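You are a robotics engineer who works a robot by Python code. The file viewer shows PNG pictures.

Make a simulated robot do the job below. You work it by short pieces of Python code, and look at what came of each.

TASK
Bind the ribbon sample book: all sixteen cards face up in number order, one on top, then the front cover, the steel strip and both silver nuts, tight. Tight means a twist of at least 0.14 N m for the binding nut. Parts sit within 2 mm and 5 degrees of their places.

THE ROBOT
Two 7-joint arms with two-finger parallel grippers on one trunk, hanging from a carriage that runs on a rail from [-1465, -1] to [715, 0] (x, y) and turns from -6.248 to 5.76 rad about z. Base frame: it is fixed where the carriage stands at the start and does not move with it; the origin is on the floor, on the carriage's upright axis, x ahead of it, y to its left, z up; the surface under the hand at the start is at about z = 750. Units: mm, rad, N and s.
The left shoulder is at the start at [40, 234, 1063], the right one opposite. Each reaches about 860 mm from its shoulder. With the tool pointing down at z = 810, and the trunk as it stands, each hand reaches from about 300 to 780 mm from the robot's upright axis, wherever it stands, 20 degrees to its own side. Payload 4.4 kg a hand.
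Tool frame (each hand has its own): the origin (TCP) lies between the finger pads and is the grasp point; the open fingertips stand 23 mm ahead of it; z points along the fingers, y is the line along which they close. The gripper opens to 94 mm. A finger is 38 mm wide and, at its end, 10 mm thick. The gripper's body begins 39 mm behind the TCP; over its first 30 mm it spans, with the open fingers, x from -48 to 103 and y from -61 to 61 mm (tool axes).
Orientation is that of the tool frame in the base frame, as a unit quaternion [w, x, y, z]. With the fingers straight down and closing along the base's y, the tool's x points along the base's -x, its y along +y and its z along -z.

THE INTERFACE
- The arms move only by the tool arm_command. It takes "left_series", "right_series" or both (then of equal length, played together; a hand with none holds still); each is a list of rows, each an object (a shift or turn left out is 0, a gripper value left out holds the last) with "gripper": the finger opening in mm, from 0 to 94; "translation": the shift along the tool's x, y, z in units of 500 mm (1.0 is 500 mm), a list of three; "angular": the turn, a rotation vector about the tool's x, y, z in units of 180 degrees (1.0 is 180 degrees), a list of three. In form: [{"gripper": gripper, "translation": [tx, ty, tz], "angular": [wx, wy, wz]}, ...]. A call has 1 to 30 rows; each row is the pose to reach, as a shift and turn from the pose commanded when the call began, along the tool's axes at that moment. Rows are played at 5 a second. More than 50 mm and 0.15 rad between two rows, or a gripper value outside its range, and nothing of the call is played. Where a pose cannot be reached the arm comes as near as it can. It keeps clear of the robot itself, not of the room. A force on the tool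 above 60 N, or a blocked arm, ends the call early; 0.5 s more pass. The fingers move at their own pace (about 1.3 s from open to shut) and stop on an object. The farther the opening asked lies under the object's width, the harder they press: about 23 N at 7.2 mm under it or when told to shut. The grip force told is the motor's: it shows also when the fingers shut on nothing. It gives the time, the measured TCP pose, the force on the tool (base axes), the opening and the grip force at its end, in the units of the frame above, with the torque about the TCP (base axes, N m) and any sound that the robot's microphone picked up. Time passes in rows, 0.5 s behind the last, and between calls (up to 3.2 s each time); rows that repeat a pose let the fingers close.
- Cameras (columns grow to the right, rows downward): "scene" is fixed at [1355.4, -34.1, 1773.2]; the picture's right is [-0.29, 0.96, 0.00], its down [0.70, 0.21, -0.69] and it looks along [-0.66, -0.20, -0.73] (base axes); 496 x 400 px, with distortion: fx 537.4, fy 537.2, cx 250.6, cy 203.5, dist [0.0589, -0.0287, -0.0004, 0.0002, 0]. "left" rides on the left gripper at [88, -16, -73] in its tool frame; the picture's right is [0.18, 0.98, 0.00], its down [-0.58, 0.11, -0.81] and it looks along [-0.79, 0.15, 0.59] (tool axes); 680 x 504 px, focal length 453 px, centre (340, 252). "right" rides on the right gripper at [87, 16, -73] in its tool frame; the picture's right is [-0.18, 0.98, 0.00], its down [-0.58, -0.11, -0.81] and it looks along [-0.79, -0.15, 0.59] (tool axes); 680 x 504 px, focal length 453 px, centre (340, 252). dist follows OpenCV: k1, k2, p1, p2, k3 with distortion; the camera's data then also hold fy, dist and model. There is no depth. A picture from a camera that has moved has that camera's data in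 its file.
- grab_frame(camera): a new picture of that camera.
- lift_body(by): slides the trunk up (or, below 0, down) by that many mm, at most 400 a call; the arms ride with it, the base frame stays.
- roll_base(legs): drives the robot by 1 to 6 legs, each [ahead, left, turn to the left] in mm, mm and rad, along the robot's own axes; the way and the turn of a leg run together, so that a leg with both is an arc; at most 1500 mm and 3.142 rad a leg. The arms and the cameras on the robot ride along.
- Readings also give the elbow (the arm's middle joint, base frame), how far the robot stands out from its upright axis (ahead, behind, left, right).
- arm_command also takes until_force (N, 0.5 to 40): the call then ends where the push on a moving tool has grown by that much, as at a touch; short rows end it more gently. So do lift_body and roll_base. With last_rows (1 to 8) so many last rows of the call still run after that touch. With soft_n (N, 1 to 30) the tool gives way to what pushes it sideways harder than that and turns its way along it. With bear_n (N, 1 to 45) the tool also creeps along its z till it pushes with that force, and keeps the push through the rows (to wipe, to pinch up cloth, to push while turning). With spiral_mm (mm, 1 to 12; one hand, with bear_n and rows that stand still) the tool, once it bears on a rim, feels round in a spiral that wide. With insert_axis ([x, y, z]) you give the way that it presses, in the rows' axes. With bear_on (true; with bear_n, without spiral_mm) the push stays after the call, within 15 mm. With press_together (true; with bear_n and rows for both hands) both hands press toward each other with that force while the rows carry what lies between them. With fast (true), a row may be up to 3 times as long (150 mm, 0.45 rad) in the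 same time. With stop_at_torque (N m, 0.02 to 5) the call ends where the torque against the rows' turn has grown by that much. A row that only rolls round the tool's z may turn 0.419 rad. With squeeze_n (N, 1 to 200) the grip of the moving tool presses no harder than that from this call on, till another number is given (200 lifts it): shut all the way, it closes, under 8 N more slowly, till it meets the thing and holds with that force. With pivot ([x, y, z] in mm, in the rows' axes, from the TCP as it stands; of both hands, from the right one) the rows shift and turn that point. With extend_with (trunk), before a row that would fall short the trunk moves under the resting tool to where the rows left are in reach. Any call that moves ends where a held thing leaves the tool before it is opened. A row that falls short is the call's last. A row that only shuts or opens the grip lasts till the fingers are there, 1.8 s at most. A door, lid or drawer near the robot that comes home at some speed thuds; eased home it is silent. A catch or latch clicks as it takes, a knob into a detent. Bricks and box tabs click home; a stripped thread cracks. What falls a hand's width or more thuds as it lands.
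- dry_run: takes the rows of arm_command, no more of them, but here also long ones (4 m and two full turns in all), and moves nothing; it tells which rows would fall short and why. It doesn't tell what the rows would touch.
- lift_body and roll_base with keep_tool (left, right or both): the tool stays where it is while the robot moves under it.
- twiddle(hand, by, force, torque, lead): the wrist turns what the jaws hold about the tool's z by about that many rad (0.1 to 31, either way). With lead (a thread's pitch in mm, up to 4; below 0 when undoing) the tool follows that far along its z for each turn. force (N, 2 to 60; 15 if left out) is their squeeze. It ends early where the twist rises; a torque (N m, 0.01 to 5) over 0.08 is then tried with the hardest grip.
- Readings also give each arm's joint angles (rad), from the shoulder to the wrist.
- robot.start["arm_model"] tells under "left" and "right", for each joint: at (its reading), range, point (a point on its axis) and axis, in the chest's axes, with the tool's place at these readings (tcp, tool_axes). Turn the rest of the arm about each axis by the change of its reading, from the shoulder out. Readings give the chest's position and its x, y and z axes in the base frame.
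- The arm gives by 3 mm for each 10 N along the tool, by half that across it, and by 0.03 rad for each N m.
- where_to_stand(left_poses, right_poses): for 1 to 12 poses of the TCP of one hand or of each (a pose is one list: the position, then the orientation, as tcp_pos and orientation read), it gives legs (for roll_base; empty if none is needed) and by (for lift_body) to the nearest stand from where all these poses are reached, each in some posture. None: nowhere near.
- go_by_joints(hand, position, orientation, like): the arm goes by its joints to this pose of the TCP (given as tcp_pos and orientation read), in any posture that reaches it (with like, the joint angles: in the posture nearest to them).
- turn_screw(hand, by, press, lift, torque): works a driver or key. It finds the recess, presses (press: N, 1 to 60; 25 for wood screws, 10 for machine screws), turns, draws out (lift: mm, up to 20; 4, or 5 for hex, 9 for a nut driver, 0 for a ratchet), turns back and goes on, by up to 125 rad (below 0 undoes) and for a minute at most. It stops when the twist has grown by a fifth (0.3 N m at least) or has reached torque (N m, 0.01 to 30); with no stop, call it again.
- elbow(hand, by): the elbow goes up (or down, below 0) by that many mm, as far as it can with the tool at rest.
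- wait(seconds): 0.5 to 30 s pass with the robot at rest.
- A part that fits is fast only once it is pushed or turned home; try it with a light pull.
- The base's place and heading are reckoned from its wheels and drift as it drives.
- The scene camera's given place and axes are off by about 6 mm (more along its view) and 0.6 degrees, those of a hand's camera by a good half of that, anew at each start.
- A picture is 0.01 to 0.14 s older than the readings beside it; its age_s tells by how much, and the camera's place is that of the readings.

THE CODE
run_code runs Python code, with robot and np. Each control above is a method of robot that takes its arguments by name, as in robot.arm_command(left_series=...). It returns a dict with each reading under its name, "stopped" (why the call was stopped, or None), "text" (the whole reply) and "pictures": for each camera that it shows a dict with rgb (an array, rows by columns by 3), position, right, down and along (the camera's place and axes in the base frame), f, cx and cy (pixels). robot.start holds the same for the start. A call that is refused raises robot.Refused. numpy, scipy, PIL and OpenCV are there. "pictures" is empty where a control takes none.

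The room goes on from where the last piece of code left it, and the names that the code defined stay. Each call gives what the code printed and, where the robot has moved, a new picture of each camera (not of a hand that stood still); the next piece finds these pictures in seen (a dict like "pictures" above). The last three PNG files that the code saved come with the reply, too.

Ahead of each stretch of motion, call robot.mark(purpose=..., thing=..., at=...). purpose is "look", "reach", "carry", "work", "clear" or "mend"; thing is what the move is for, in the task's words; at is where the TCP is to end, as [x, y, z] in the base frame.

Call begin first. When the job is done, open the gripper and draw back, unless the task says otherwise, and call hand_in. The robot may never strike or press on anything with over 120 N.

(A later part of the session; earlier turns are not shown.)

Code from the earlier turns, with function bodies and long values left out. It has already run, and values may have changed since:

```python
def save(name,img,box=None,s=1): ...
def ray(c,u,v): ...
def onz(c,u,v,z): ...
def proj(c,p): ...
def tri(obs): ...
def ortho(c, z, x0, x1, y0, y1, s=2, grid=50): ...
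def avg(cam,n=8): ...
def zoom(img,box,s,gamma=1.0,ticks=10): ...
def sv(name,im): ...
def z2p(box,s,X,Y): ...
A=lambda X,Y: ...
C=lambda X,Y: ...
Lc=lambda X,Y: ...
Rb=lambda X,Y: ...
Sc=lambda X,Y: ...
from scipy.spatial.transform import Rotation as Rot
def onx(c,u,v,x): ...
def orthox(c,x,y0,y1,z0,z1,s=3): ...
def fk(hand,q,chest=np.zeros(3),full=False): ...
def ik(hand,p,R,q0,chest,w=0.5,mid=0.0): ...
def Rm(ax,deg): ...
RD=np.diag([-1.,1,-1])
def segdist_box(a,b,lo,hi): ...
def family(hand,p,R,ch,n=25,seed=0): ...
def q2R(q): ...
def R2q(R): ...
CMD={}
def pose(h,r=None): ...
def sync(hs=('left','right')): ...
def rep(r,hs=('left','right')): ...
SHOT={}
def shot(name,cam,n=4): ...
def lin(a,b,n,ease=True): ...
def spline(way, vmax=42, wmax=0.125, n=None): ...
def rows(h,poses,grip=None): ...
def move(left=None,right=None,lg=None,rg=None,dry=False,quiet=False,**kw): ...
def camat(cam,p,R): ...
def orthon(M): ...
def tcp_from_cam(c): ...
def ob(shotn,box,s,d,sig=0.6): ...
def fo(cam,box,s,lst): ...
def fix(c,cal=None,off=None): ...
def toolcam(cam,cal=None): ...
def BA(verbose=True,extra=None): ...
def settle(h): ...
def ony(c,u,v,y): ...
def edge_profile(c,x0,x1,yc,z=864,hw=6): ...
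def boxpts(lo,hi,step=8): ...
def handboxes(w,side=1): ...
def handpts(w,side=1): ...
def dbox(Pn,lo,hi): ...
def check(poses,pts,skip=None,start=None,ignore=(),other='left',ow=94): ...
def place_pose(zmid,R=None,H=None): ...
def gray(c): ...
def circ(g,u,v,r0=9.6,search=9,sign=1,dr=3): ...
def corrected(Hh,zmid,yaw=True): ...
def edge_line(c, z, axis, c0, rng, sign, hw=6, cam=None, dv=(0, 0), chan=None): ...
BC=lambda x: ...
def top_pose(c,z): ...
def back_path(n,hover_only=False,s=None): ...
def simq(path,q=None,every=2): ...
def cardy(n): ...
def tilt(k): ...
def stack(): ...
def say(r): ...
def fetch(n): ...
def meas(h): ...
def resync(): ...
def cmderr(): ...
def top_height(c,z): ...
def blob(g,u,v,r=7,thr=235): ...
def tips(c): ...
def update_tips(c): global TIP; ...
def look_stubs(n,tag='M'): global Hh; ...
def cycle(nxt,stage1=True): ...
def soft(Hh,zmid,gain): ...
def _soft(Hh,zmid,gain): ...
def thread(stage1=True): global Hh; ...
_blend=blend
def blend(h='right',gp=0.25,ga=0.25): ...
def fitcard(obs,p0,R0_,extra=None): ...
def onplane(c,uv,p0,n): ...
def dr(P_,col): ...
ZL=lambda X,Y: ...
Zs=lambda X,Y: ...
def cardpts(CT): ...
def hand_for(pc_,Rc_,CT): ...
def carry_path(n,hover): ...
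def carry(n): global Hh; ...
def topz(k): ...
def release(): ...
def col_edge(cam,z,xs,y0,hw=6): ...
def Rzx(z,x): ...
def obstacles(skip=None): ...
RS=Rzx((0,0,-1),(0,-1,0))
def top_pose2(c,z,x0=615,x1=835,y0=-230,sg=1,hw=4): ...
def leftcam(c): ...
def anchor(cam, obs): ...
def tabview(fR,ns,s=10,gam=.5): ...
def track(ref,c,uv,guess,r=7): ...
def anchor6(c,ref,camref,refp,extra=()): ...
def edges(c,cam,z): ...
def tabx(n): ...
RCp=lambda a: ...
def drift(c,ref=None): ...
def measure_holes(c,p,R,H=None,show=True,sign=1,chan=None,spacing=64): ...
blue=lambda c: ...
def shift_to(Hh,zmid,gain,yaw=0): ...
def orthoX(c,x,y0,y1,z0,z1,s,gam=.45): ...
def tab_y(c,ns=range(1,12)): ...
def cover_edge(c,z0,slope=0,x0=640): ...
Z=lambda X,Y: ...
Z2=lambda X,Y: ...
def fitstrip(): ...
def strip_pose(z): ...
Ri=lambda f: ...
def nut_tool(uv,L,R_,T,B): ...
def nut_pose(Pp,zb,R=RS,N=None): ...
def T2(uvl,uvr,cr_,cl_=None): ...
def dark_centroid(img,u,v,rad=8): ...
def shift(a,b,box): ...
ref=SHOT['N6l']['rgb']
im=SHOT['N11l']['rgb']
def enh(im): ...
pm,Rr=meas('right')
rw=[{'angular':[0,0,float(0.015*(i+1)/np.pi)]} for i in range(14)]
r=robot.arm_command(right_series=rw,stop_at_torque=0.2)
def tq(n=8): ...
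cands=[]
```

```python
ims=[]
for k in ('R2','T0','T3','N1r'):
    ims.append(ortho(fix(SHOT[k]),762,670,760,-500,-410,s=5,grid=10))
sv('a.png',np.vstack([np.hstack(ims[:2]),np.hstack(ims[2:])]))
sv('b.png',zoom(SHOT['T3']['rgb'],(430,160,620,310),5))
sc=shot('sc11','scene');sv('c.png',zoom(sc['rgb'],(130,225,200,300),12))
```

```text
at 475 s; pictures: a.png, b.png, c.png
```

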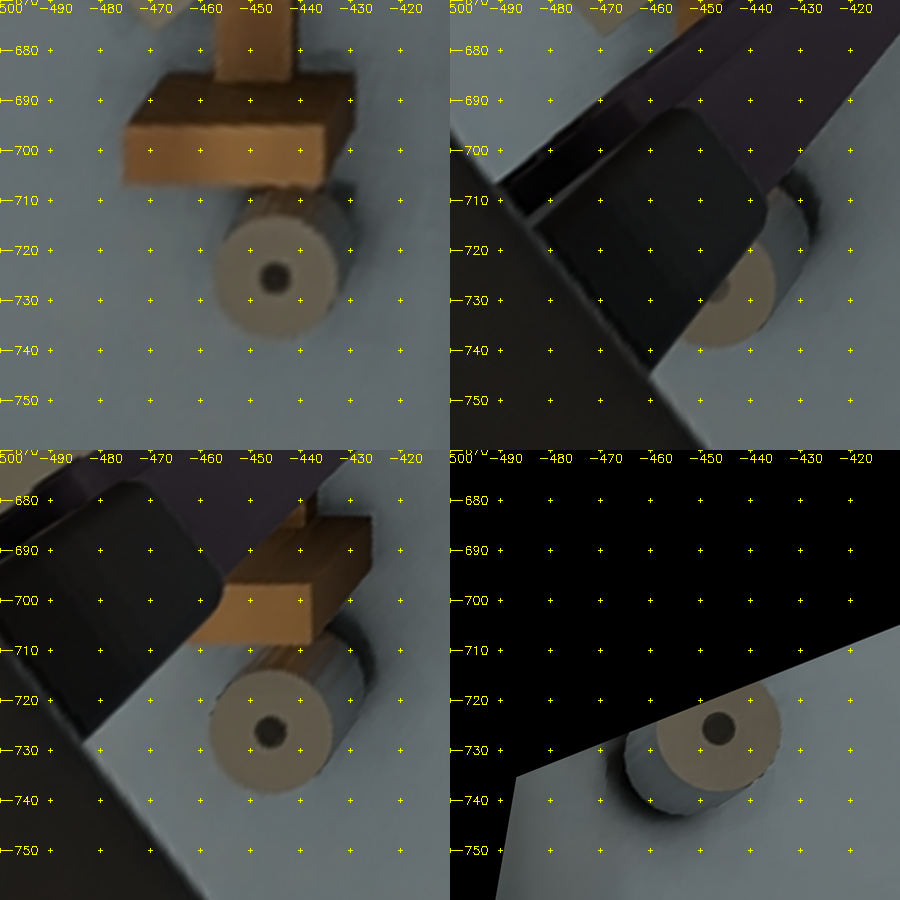

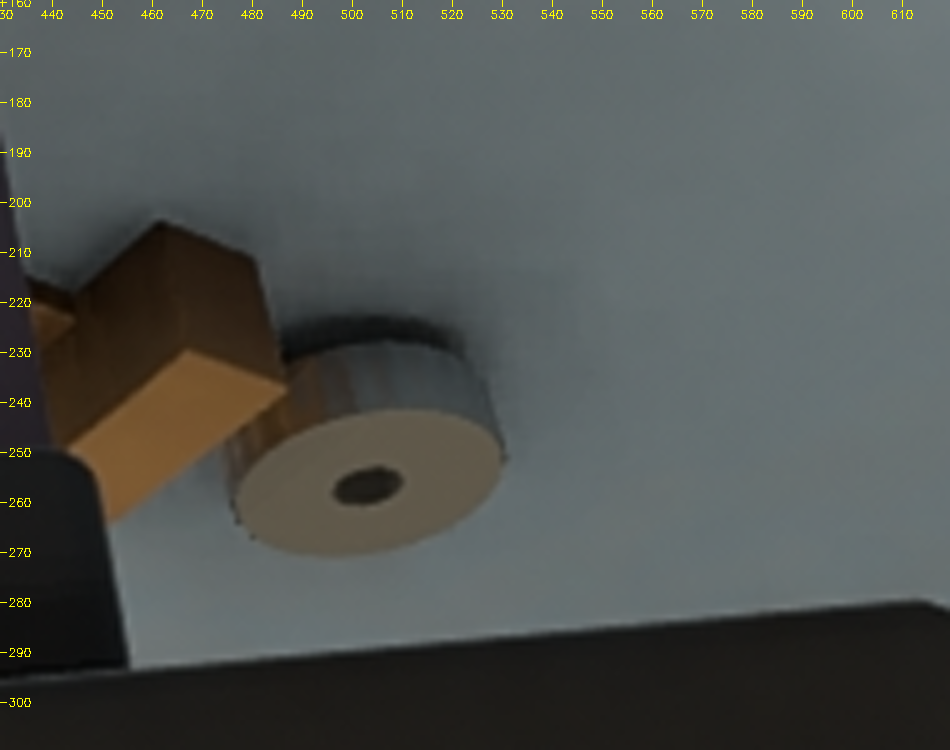

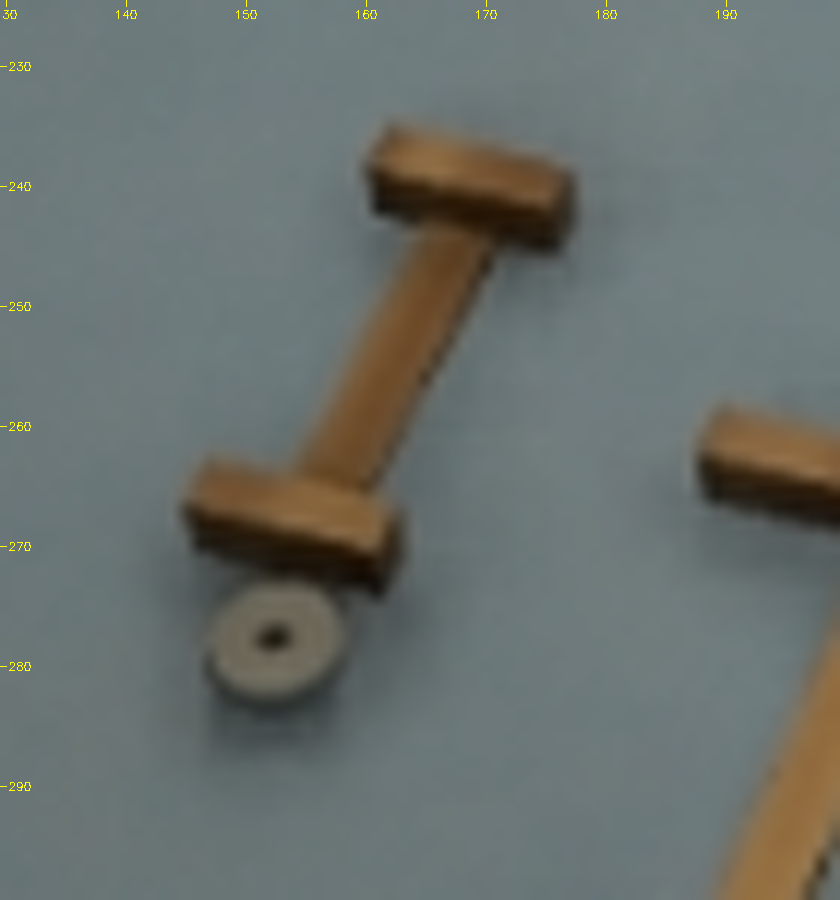

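```python
RN=Rm('z',3)@RD
c0=meas('right');CMD['right']=c0
R0=c0[1];Rl=Rzx(np.array([0,0,-1.]),np.r_[R0[:2,0],0])
hvn=(np.array([728.5,-446.,801]),RN)
P=spline([c0,(c0[0]+[0,0,24],Rl),(c0[0]+[-15,-45,45],Rm('z',25)@Rl),(np.array([735,-425,842.]),Rm('z',-12)@RN),hvn],vmax=40,wmax=0.135)
print(len(P))
l0=CMD['left'];print(l0[0],meas('left')[0])
l1=(l0[0]+[0,64,0],l0[1])
PL=lin(l0,l1,len(P))
move(right=P+[(np.array([728.5,-446.,775]),RN)],left=PL+[l1],dry=True)
robot.mark(purpose='clear',thing='silver nut (first)',at=list(map(float,c0[0]+[0,0,24])))
r=move(right=[c0],rg=[38])
robot.mark(purpose='reach',thing='silver nut (second)',at=[728.5,-446.,775.])
r=move(right=P,left=PL,rg=38)
print(meas('right'),meas('left'))
cl=shot('M1l','left');cr=shot('M1r','right')
sv('a.png',zoom(cl['rgb'],(240,0,360,140),7))
sv('b.png',zoom(cr['rgb'],(230,20,450,200),4.5,0.7))
```

```text
18
[810.7   -5.09 944.24] [809.51  -5.81 943.63]
every row is in reach
t 476.1 stopped: None
  right p [ 824.  -207.4  837.4] F [0.6 1.  0.1] T [-0.01  0.    0.01] w 37.9 gf 0.1 elb [ 498. -182. 1035.] q [ 0.24 -0.14  0.14  1.34 -0.17 -1.54  1.95]
  > right joints allow a turn about the tool's z of: [0.175, -5.934]
  > stops so far: 1, the hardest at 63 N
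  err right [-0.8   1.57  0.03] [-0.07  0.09 -0.02]
t 480.1 stopped: None
  left p [809.3  58.2 945.3] F [0.4 0.9 0.1] T [-0.06 -0.02  0.02] w 93.9 gf 0.0 elb [ 508.  322. 1047.] q [ 0.3   0.28 -0.51  1.26  1.89 -1.18  1.44]
  right p [ 728.  -444.6  802.4] F [-0.4  0.6 -0.7] T [ 0.03 -0.01 -0.02] w 37.9 gf 0.0 elb [ 420. -429. 1070.] q [ 0.02  0.57 -0.15  1.35  0.59 -1.32 -0.04]
  > left joints allow a turn about the tool's z of: [4.363, -1.92]
  > right joints allow a turn about the tool's z of: [4.712, -3.316]
  > stops so far: 1, the hardest at 63 N
  err left [-1.4  -0.71  1.06] [ 0.05 -0.41  0.15]
  err right [-0.5  1.4  1.4] [ 0.12 -0.11  0.32]
(array([ 727.5 , -444.37,  802.98]), array([[-1.  , -0.06,  0.  ],
       [-0.06,  1.  ,  0.  ],
       [-0.  ,  0.  , -1.  ]])) (array([810.  ,  58.91, 945.15]), array([[-0.01, -1.  ,  0.  ],
       [-0.12, -0.  , -0.99],
       [ 0.99, -0.01, -0.12]]))
at 480 s; pictures: scene, right, left, a.png, b.png
```

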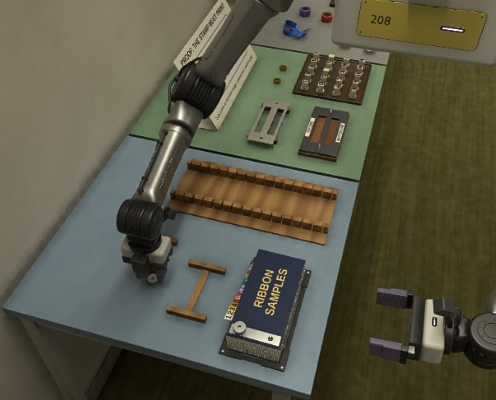

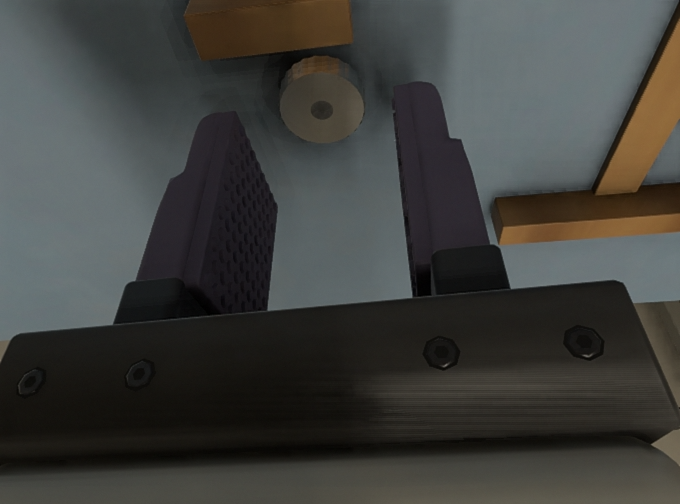

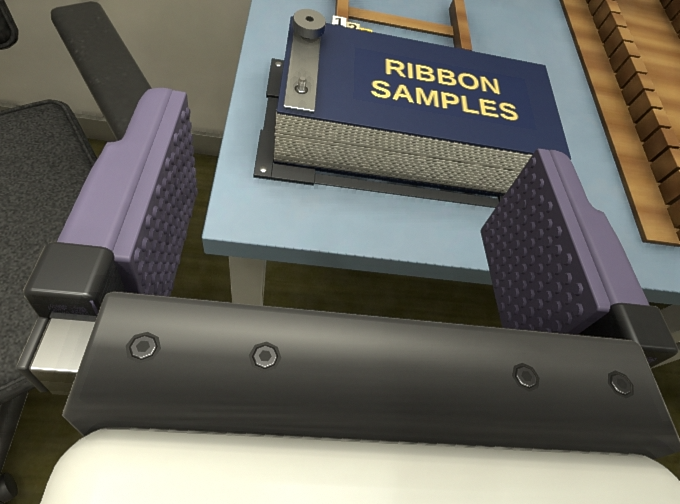

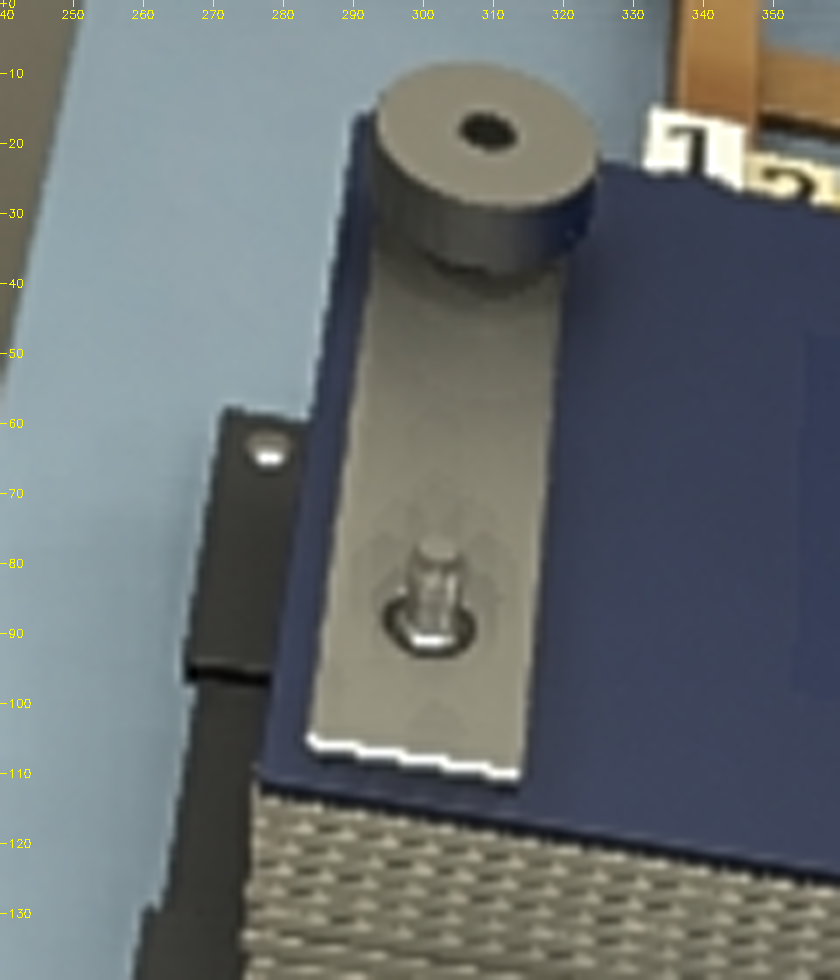

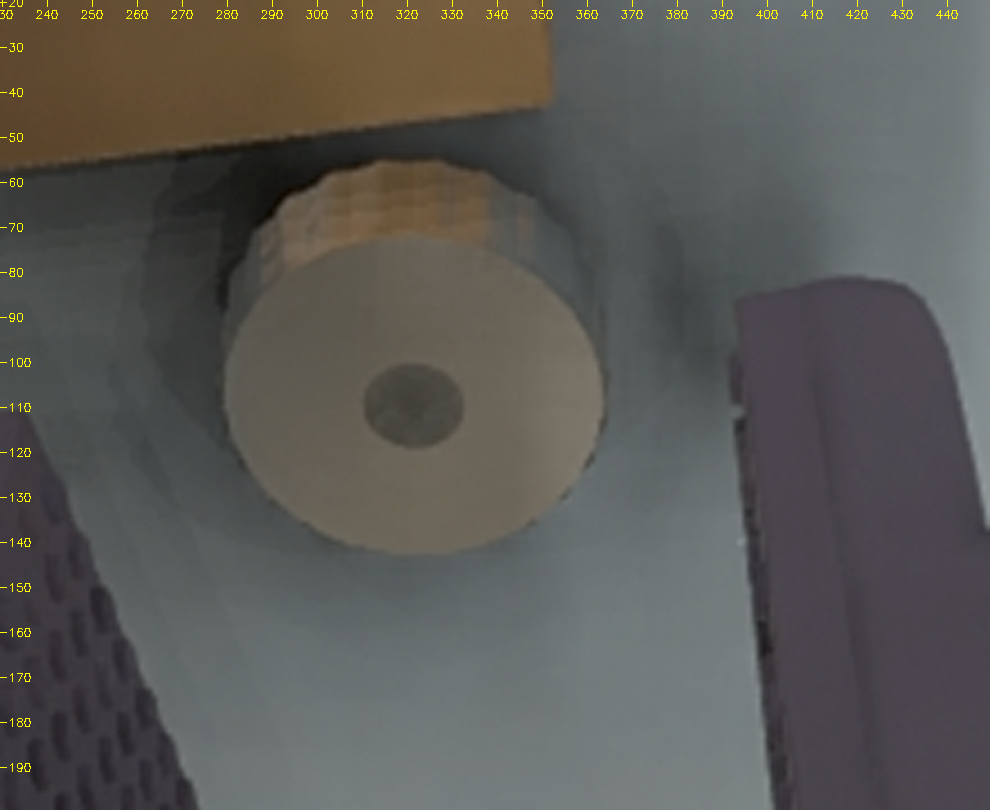

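```python
tc=toolcam('right');pm,Rr=meas('right')
zt=pm[2]-761.5
for z in (zt-1,zt,zt+1):
    print(z,onz(tc,321.4,109.6,z),'dia',np.linalg.norm(onz(tc,279.3,108,z)-onz(tc,363.4,106,z)),'block',onz(tc,352,42.5,z-2.7),onz(tc,230,57,z-2.7),onz(tc,202,60,z-2.7))
print('first nut for comparison',onz(tc,335.1,113.6,803.5-761.5),np.linalg.norm(onz(tc,293.1,111,42)-onz(tc,377.2,110,42)))
print(pm+Rr@onz(tc,321.4,109.6,zt))
```

```text
40.4796022456037 [ 2.11 -1.57 40.48] dia 24.78038036892832 block [22.37 10.73 37.78] [ 24.14 -21.06  37.78] [ 24.65 -28.56  37.78]
41.4796022456037 [ 1.39 -1.74 41.48] dia 25.000151843726687 block [21.82 10.66 38.78] [ 23.6  -21.42  38.78] [ 24.11 -28.98  38.78]
42.4796022456037 [ 0.67 -1.92 42.48] dia 25.21992331852505 block [21.26 10.59 39.78] [ 23.07 -21.77  39.78] [ 23.58 -29.41  39.78]
first nut for comparison [-1.13  1.94 42.  ] 25.27885561540755
[ 726.27 -446.1   761.49]
at 480 s; pictures: none, as the robot has not moved
```

```python
print(_blend('right',0.8,0.6));c0=CMD['right']
g1=(np.r_[(pm+Rr@np.array([-0.3,-1.7,0]))[:2],775.3],RN);print(g1[0])
P=spline([c0,(g1[0]+[0.2,0.2,14],RN),g1],vmax=9)
r=move(right=P,rg=36,until_force=4)
print(meas('right'))
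cr=shot('M2r','right')
sv('b.png',zoom(cr['rgb'],(230,50,430,230),5,0.7))
```

```text
(array([-1.  ,  1.63,  1.98]), array([ 0.13, -0.08,  0.28]))
[ 727.89 -446.05  775.3 ]
t 481.7 stopped: None
  right p [ 729.2 -446.6  774.2] F [ 0.2 -0.3 -0.3] T [-0.04  0.   -0.01] w 36.5 gf 0.2 elb [ 428. -420. 1065.] q [ 0.06  0.54 -0.17  1.23  0.58 -1.24 -0.09]
  > right joints allow a turn about the tool's z of: [4.538, -3.316]
  > stops so far: 1, the hardest at 63 N
  err right [ 1.31 -0.55 -1.1 ] [ 0.12 -0.23  0.32]
(array([ 729.26, -446.91,  774.09]), array([[-1.  , -0.06,  0.  ],
       [-0.06,  1.  ,  0.  ],
       [-0.  ,  0.  , -1.  ]]))
at 482 s; pictures: scene, right, b.png
```

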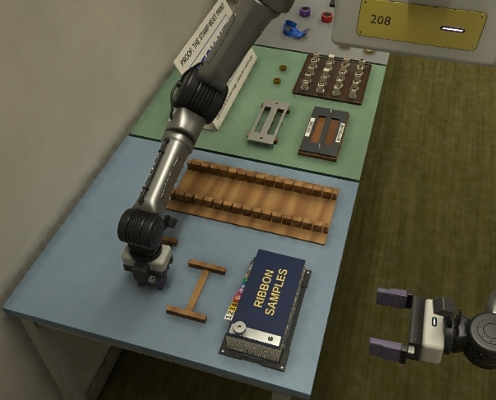

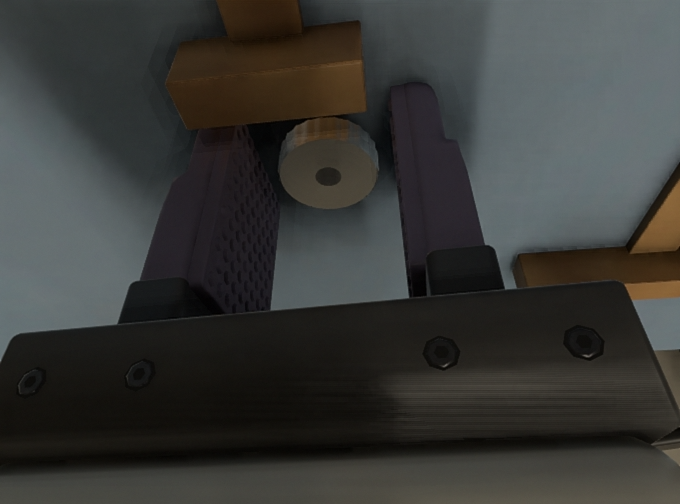

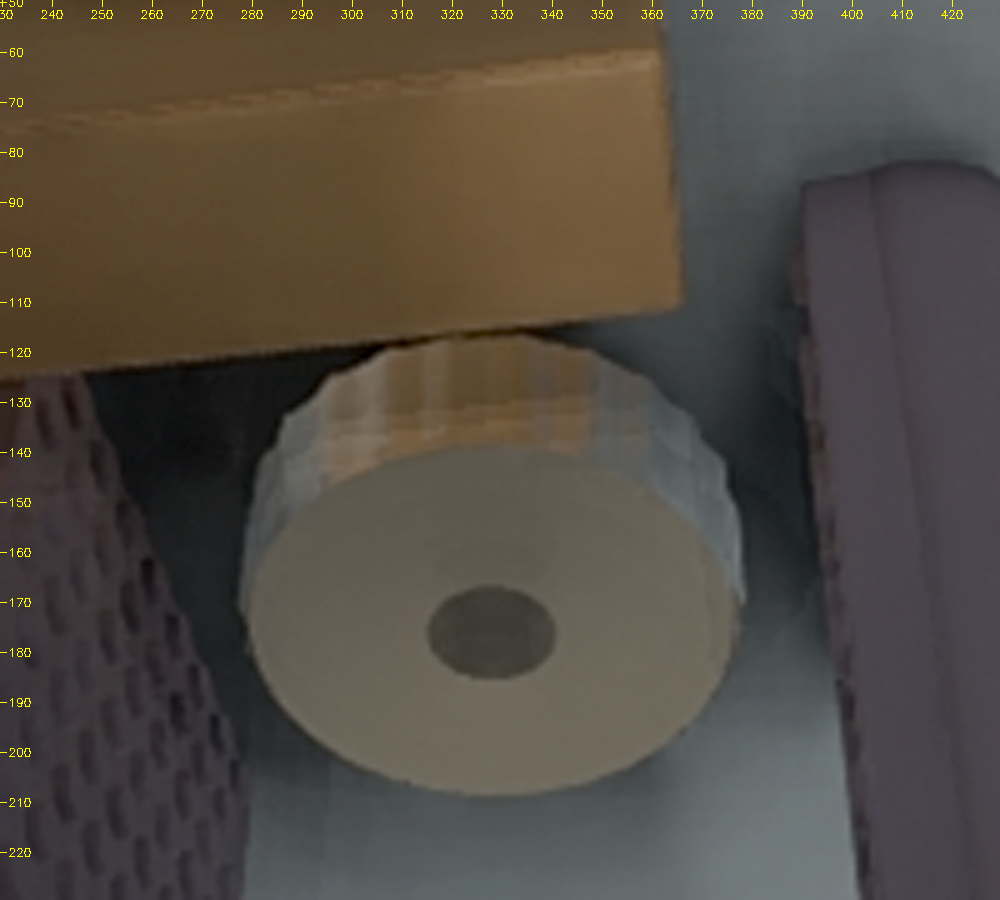

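```python
c0=CMD['right']
r=move(right=[c0],rg=[12])
cr=shot('M3r','right');pm,Rr=meas('right')
print('nut',dark_centroid(cr['rgb'],326,176,16),pm)
assert 22.5<r['right_gripper_width']<26
NT2=onz(toolcam('right'),*dark_centroid(cr['rgb'],326,176,16),pm[2]-761.5);print(NT2)
PB=np.array([825.2,-142.4,820.1])
hv=(np.r_[PB[:2],854.]-RS@np.r_[NT2[:2],0],RS);print(hv[0])
_blend('right',0.5,0.5);c0=CMD['right']
P=spline([c0,(c0[0]+[1,0,22],RN),(np.array([750,-390,845.]),Rm('z',22)@RN),(np.array([812,-225,876.]),Rm('z',-14)@RS),(hv[0]+[-1,-14,12],Rm('z',-1)@RS),hv],vmax=40,wmax=0.13)
print(len(P),[tuple(p.round()) for p,_ in P])
robot.mark(purpose='carry',thing='silver nut (second)',at=list(map(float,hv[0]-[0,0,13])))
r=move(right=P)
print(meas('right'))
cl=shot('M4l','left');cr=shot('M4r','right')
sv('a.png',zoom(cl['rgb'],(260,0,350,120),8))
sv('b.png',zoom(cr['rgb'],(260,60,420,220),5.5,0.6))
```

```text
t 482.5 stopped: None
  right p [ 729.3 -446.6  774.2] F [-0.2  0.1 -0.2] T [0.   0.03 0.  ] w 24.0 gf 23.1 elb [ 428. -420. 1065.] q [ 0.06  0.54 -0.17  1.23  0.57 -1.24 -0.08]
  > right joints allow a turn about the tool's z of: [4.538, -3.316]
  > stops so far: 1, the hardest at 63 N
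  err right [ 1.41 -0.55 -1.1 ] [ 0.12 -0.11 -0.02]
nut [324.28 175.83] [ 729.62 -446.63  774.63]
[ 1.62 -0.3  13.13]
[ 824.9  -140.78  854.  ]
15 [(np.float64(729.0), np.float64(-446.0), np.float64(790.0)), (np.float64(734.0), np.float64(-437.0), np.float64(818.0)), (np.float64(740.0), np.float64(-420.0), np.float64(832.0)), (np.float64(746.0), np.float64(-401.0), np.float64(841.0)), (np.float64(753.0), np.float64(-382.0), np.float64(848.0)), (np.float64(761.0), np.float64(-362.0), np.float64(855.0)), (np.float64(770.0), np.float64(-341.0), np.float64(861.0)), (np.float64(780.0), np.float64(-320.0), np.float64(866.0)), (np.float64(789.0), np.float64(-298.0), np.float64(870.0)), (np.float64(798.0), np.float64(-274.0), np.float64(874.0)), (np.float64(806.0), np.float64(-247.0), np.float64(876.0)), (np.float64(814.0), np.float64(-217.0), np.float64(876.0)), (np.float64(820.0), np.float64(-183.0), np.float64(872.0)), (np.float64(824.0), np.float64(-152.0), np.float64(865.0)), (np.float64(825.0), np.float64(-141.0), np.float64(854.0))]
t 485.9 stopped: None
  right p [ 828.1 -139.9  852.5] F [-0.4 -0.1 -0.3] T [0.02 0.   0.  ] w 24.0 gf 22.7 elb [ 564. -321. 1069.] q [ 0.47  0.3  -0.82  1.32  0.54 -1.48 -0.91]
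  > right joints allow a turn about the tool's z of: [2.967, -2.443]
  > stops so far: 1, the hardest at 63 N
  err right [ 3.2   0.88 -1.5 ] [-0.16  0.   -0.  ]
(array([ 827.39, -140.45,  852.67]), array([[-0., -1., -0.],
       [-1.,  0., -0.],
       [ 0.,  0., -1.]]))
at 486 s; pictures: scene, right, a.png, b.png
```

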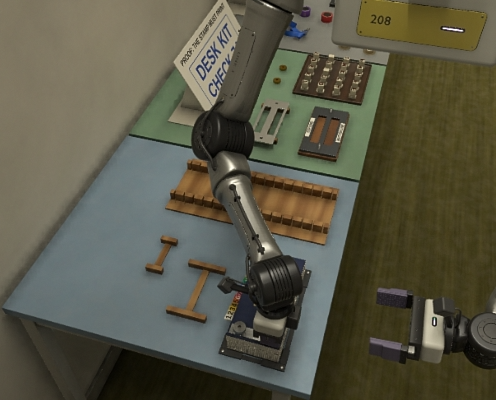

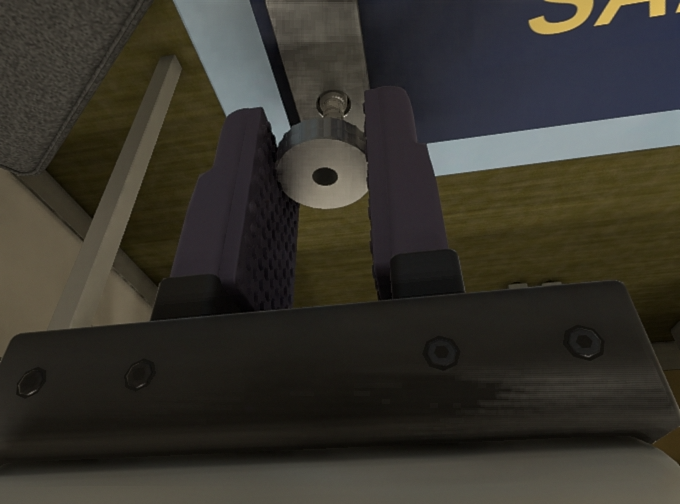

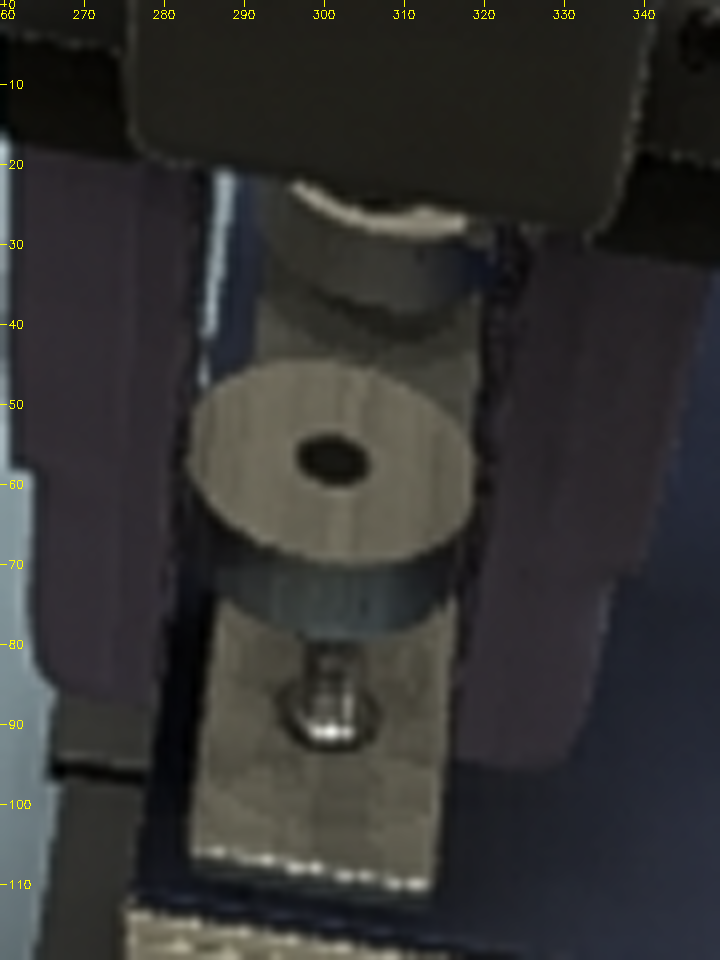

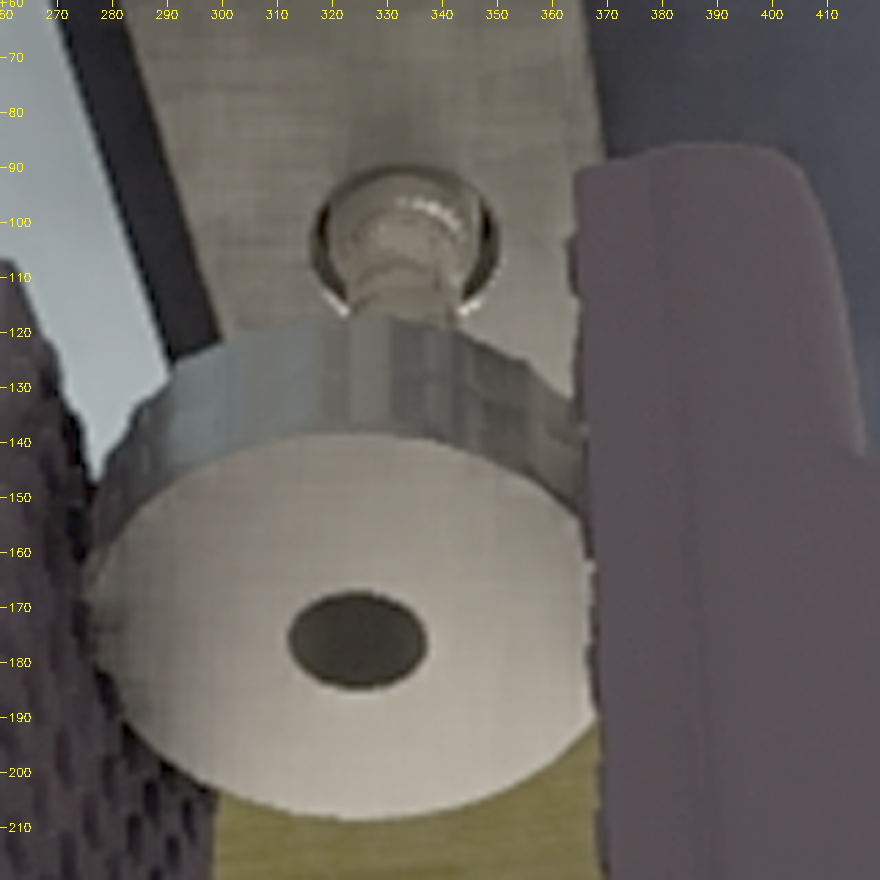

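```python
CW2=anchor(fix(SHOT['M1l']),[(np.array([826.2,-143.0,820.1]),(302.2,78.0))])
cr=fix(SHOT['M4r'])
un=dark_centroid(SHOT['M4l']['rgb'],301,57);ur=dark_centroid(SHOT['M4r']['rgb'],324.6,176,16);print(un,ur)
Xn=T2(un,ur,cr,CW2);Xh=T2((300.7,88.8),(333.0,104.3),cr,CW2);print(Xn,Xh)
print('tip via left',ony(CW2,302.2,78,Xh[0][1]),'hole via left',ony(CW2,300.7,88.8,Xh[0][1]))
off=Xh[0]-Xn[0];print(off, tcp_from_cam(SHOT['M4r'])[0],shift(SHOT['M1l']['rgb'],SHOT['M4l']['rgb'],(250,160,280,185)))
```

```text
anchor [-1.4   0.32 -0.36] [0.2 0.1]
[301.14  57.09] [324.48 176.03]
(array([ 828.01, -141.36,  838.46]), [array([1.2, 0.4]), array([-3.1,  0.5])]) (array([ 825.56, -142.91,  810.22]), [array([1.1, 0.3]), array([-2.8,  0.4])])
tip via left [ 826.31 -142.91  820.22] hole via left [ 826.4  -142.91  810.35]
[ -2.45  -1.55 -28.24] [ 826.67 -140.99  852.84] (array([-0.44,  0.03], dtype=float32), 0.947)
at 486 s; pictures: none, as the robot has not moved
```

```python
pm,_=meas('right');print(_blend('right',0.8,0.5));c0=CMD['right']
g=pm+[-2.5,-1.5,0]
P=[(c0[0]+0.6*(g-c0[0])+[0,0,-1.2],RS),(g+[0,0,-3],RS),(g+[0,0,-4.5],RS)]+[(g+[0,0,-z],RS) for z in (6,7.5,9,10.5,12,13.5,15)]
r=move(right=P,until_force=3.5)
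print(meas('right'))
cl=shot('M5l','left');cr=shot('M5r','right')
sv('a.png',zoom(cl['rgb'],(265,20,345,120),9))
sv('b.png',zoom(cr['rgb'],(260,60,420,220),5.5,0.6))
```

```text
(array([ 2.49,  0.34, -1.33]), array([-0.15,  0.08, -0.02]))
t 487.6 stopped: stopped in row 6 (right hand): the force on the tool changed by as much as was asked; the commanded pose now lies on the row's line, as far along as the tool got
  right p [ 823.4 -142.3  846.2] F [ 0.9 -0.2  0.2] T [0.05 0.02 0.01] w 24.0 gf 23.1 elb [ 562. -327. 1069.] q [ 0.46  0.31 -0.82  1.33  0.54 -1.46 -0.91]
  > right joints allow a turn about the tool's z of: [3.142, -2.443]
  > stops so far: 1, the hardest at 63 N
  > stopped in row 6 (right hand): the force on the tool changed by as much as was asked; the commanded pose now lies on the row's line, as far along as the tool got
(array([ 822.21, -142.61,  845.68]), array([[-0., -1., -0.],
       [-1.,  0., -0.],
       [ 0.,  0., -1.]]))
at 488 s; pictures: scene, right, a.png, b.png
```

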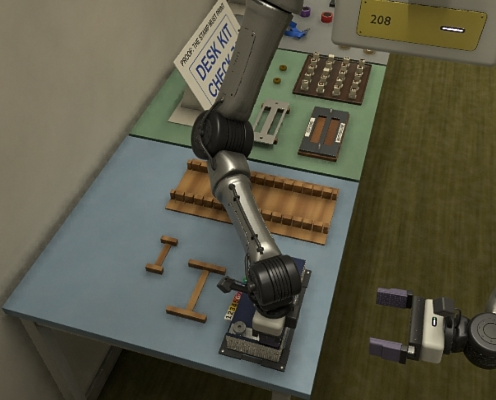

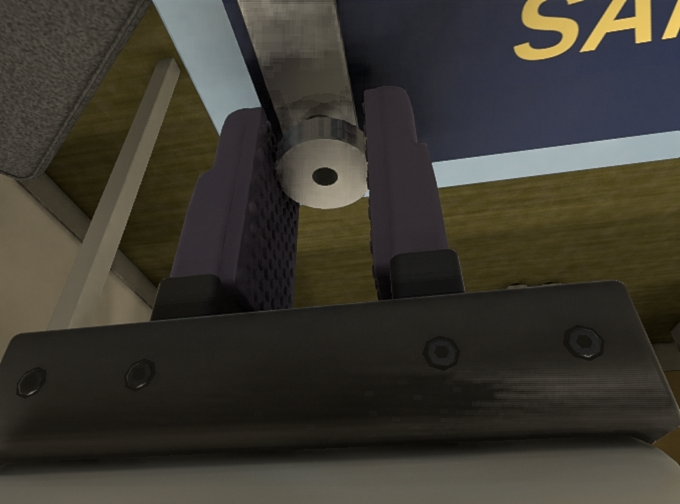

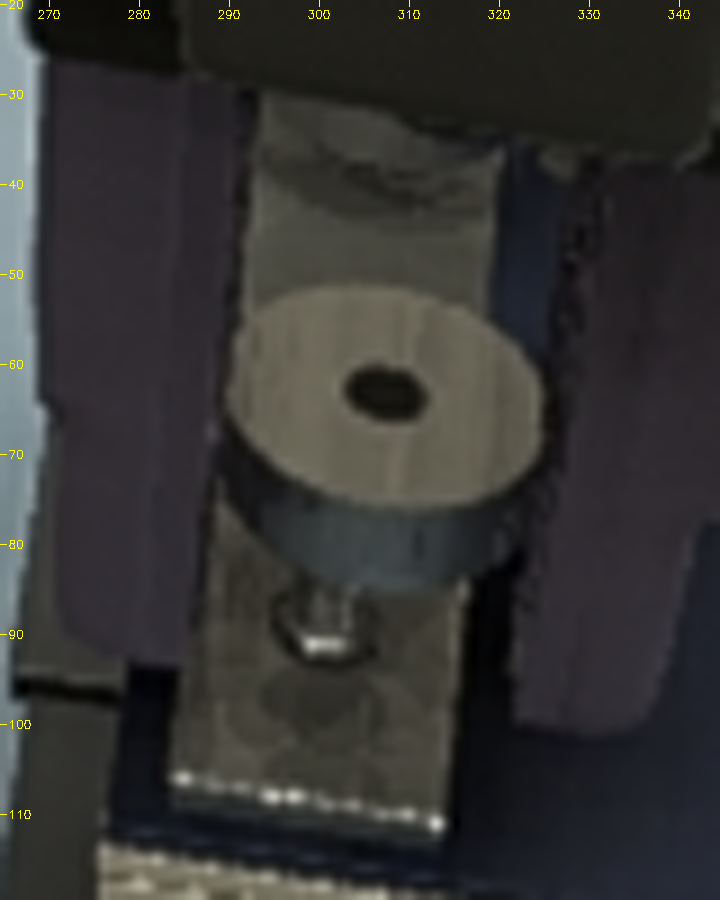

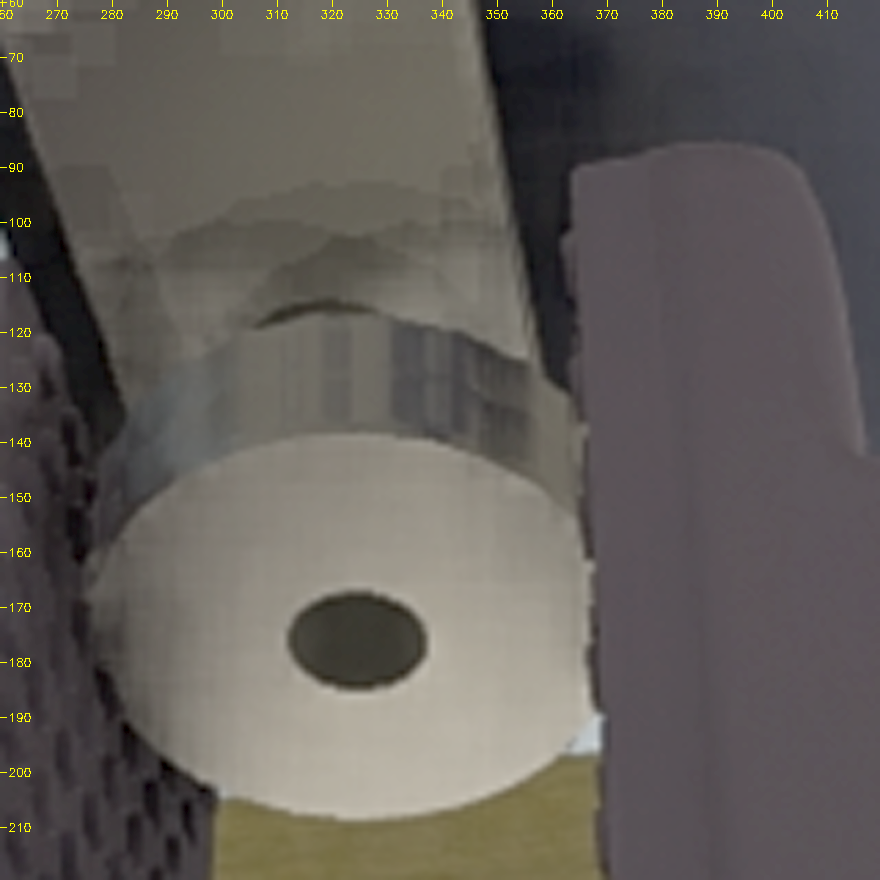

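```python
cr=fix(SHOT['M5r'])
un=dark_centroid(SHOT['M5l']['rgb'],307.4,63.3);ur=dark_centroid(SHOT['M5r']['rgb'],324.6,176,16)
Xn=T2(un,ur,cr,CW2)[0]
rim4=onz(fix(SHOT['M4r']),333,89.6,810.2);rim5=onz(cr,319.3,114.0,810.2);print(rim4,rim5)
# hole centre seen by the right camera now, from the shift of its near rim
Hc=onz(fix(SHOT['M4r']),333,104.3,810.2)+(rim5-rim4)
Xh5=T2((300.6,88.8),proj(cr,Hc),cr,CW2)[0]
off=Xh5-Xn;print(Xn,Xh5,off)
assert np.abs(off[:2]).max()<4
pm,Rr=meas('right');CMD['right']=(pm,Rr)
g=pm+[0.9*off[0],0.9*off[1],0.4]
P=[(g,RS),(g,RS),(g+[0,0,-1],RS),(g+[0,0,-2.5],RS),(g+[0,0,-4],RS),(g+[0,0,-5.5],RS),(g+[0,0,-7],RS),(g+[0,0,-8],RS)]
r=move(right=P,until_force=4)
print(pm,meas('right'))
cl=shot('M6l','left');cr=shot('M6r','right')
sv('a.png',zoom(cl['rgb'],(265,20,345,120),9))
sv('b.png',zoom(cr['rgb'],(260,60,420,220),5.5,0.6))
```

```text
[ 823.76 -147.76  810.2 ] [ 822.46 -147.69  810.2 ]
[ 822.66 -144.33  831.89] [ 824.96 -142.79  810.13] [  2.3    1.55 -21.76]
t 489.6 stopped: stopped in row 7 (right hand): the force on the tool changed by as much as was asked; the commanded pose now lies on the row's line, as far along as the tool got
  right p [ 824.2 -141.3  840.4] F [ 1.7  0.5 -0.1] T [0.04 0.01 0.03] w 23.9 gf 22.9 elb [ 562. -320. 1069.] q [ 0.46  0.3  -0.82  1.3   0.54 -1.45 -0.92]
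  > right joints allow a turn about the tool's z of: [3.142, -2.443]
  > stops so far: 1, the hardest at 63 N
  > stopped in row 7 (right hand): the force on the tool changed by as much as was asked; the commanded pose now lies on the row's line, as far along as the tool got
[ 822.21 -142.61  845.68] (array([ 823.68, -141.64,  840.55]), array([[-0., -1.,  0.],
       [-1.,  0., -0.],
       [ 0., -0., -1.]]))
at 490 s; pictures: scene, right, a.png, b.png
```

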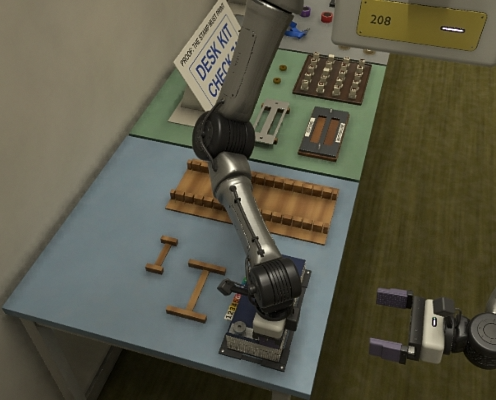

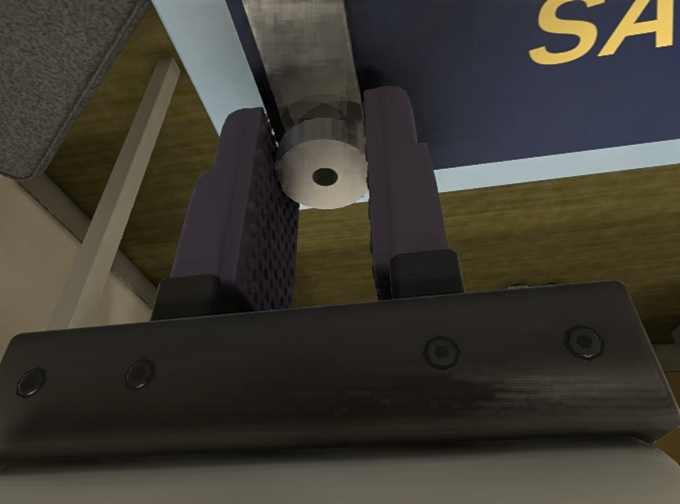

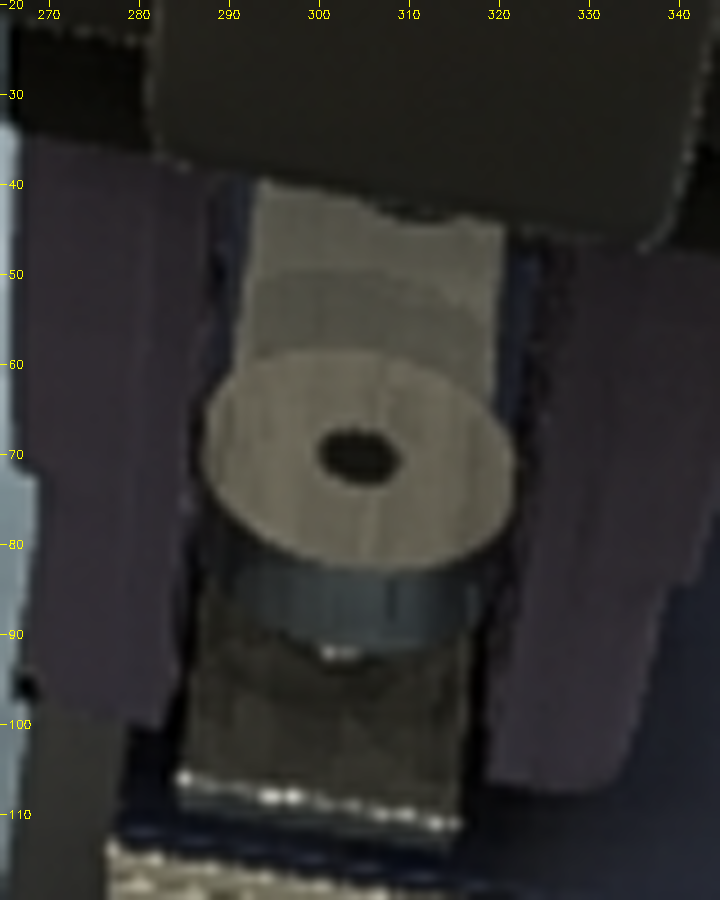

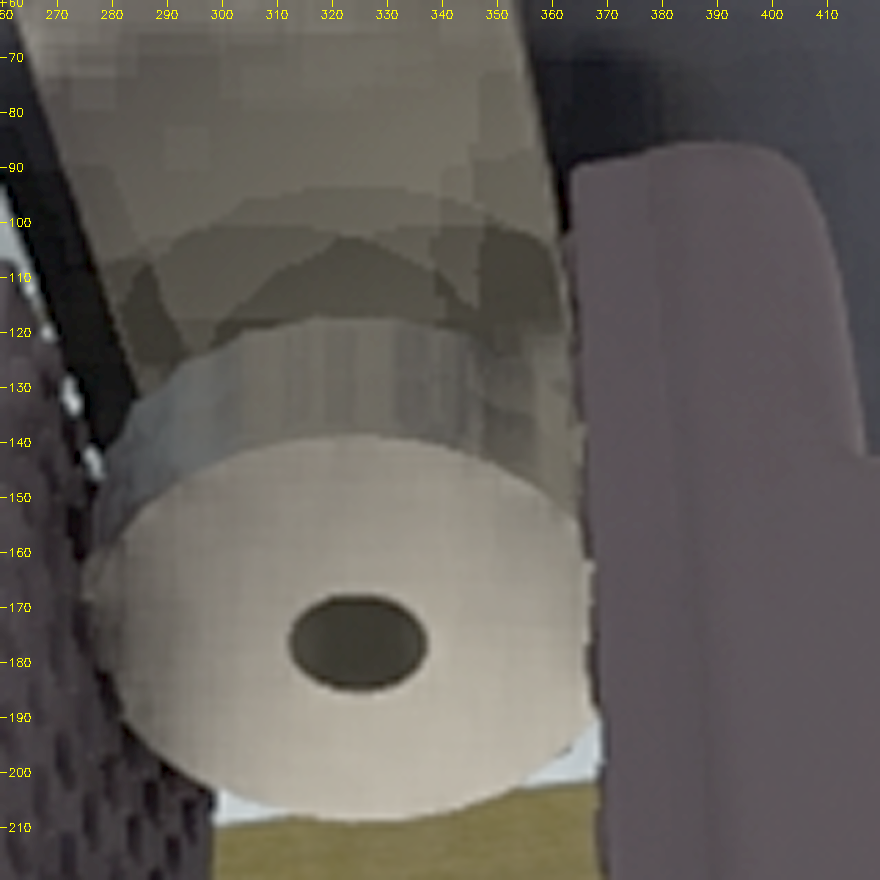

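```python
pm,Rr=meas('right')
robot.mark(purpose='work',thing='silver nut (second)',at=list(map(float,pm-[0,0,3])))
angs=np.cumsum([0.15,0.3,0.38,0.38,0.38,0.38,0.35,0.25,0.13])
rw=[{'translation':[0,0,0],'angular':[0,0,float(a/np.pi)]} for a in angs]
r=robot.arm_command(right_series=rw,pivot=[2.5,-0.4,0],bear_n=3,stop_at_torque=0.2)
rep(r,['right']);CMD['right']=meas('right');print(CMD['right'])
cl=shot('M7l','left');cr=shot('M7r','right')
sv('a.png',zoom(cl['rgb'],(255,20,355,125),8))
```

```text
t 491.9 stopped: None
  right p [ 826.8 -145.1  840. ] F [-1.6  1.7  3.7] T [ 0.   -0.03  0.03] w 23.9 gf 23.0 elb [ 506. -193. 1033.] q [ 0.26 -0.1  -0.11  1.3  -0.06 -1.57  1.27]
  > right joints allow a turn about the tool's z of: [0.524, -5.061]
  > stops so far: 1, the hardest at 63 N
(array([ 826.79, -145.58,  840.59]), array([[-0.43,  0.9 , -0.  ],
       [ 0.9 ,  0.43,  0.  ],
       [ 0.  ,  0.  , -1.  ]]))
at 492 s; pictures: scene, right, a.png
```

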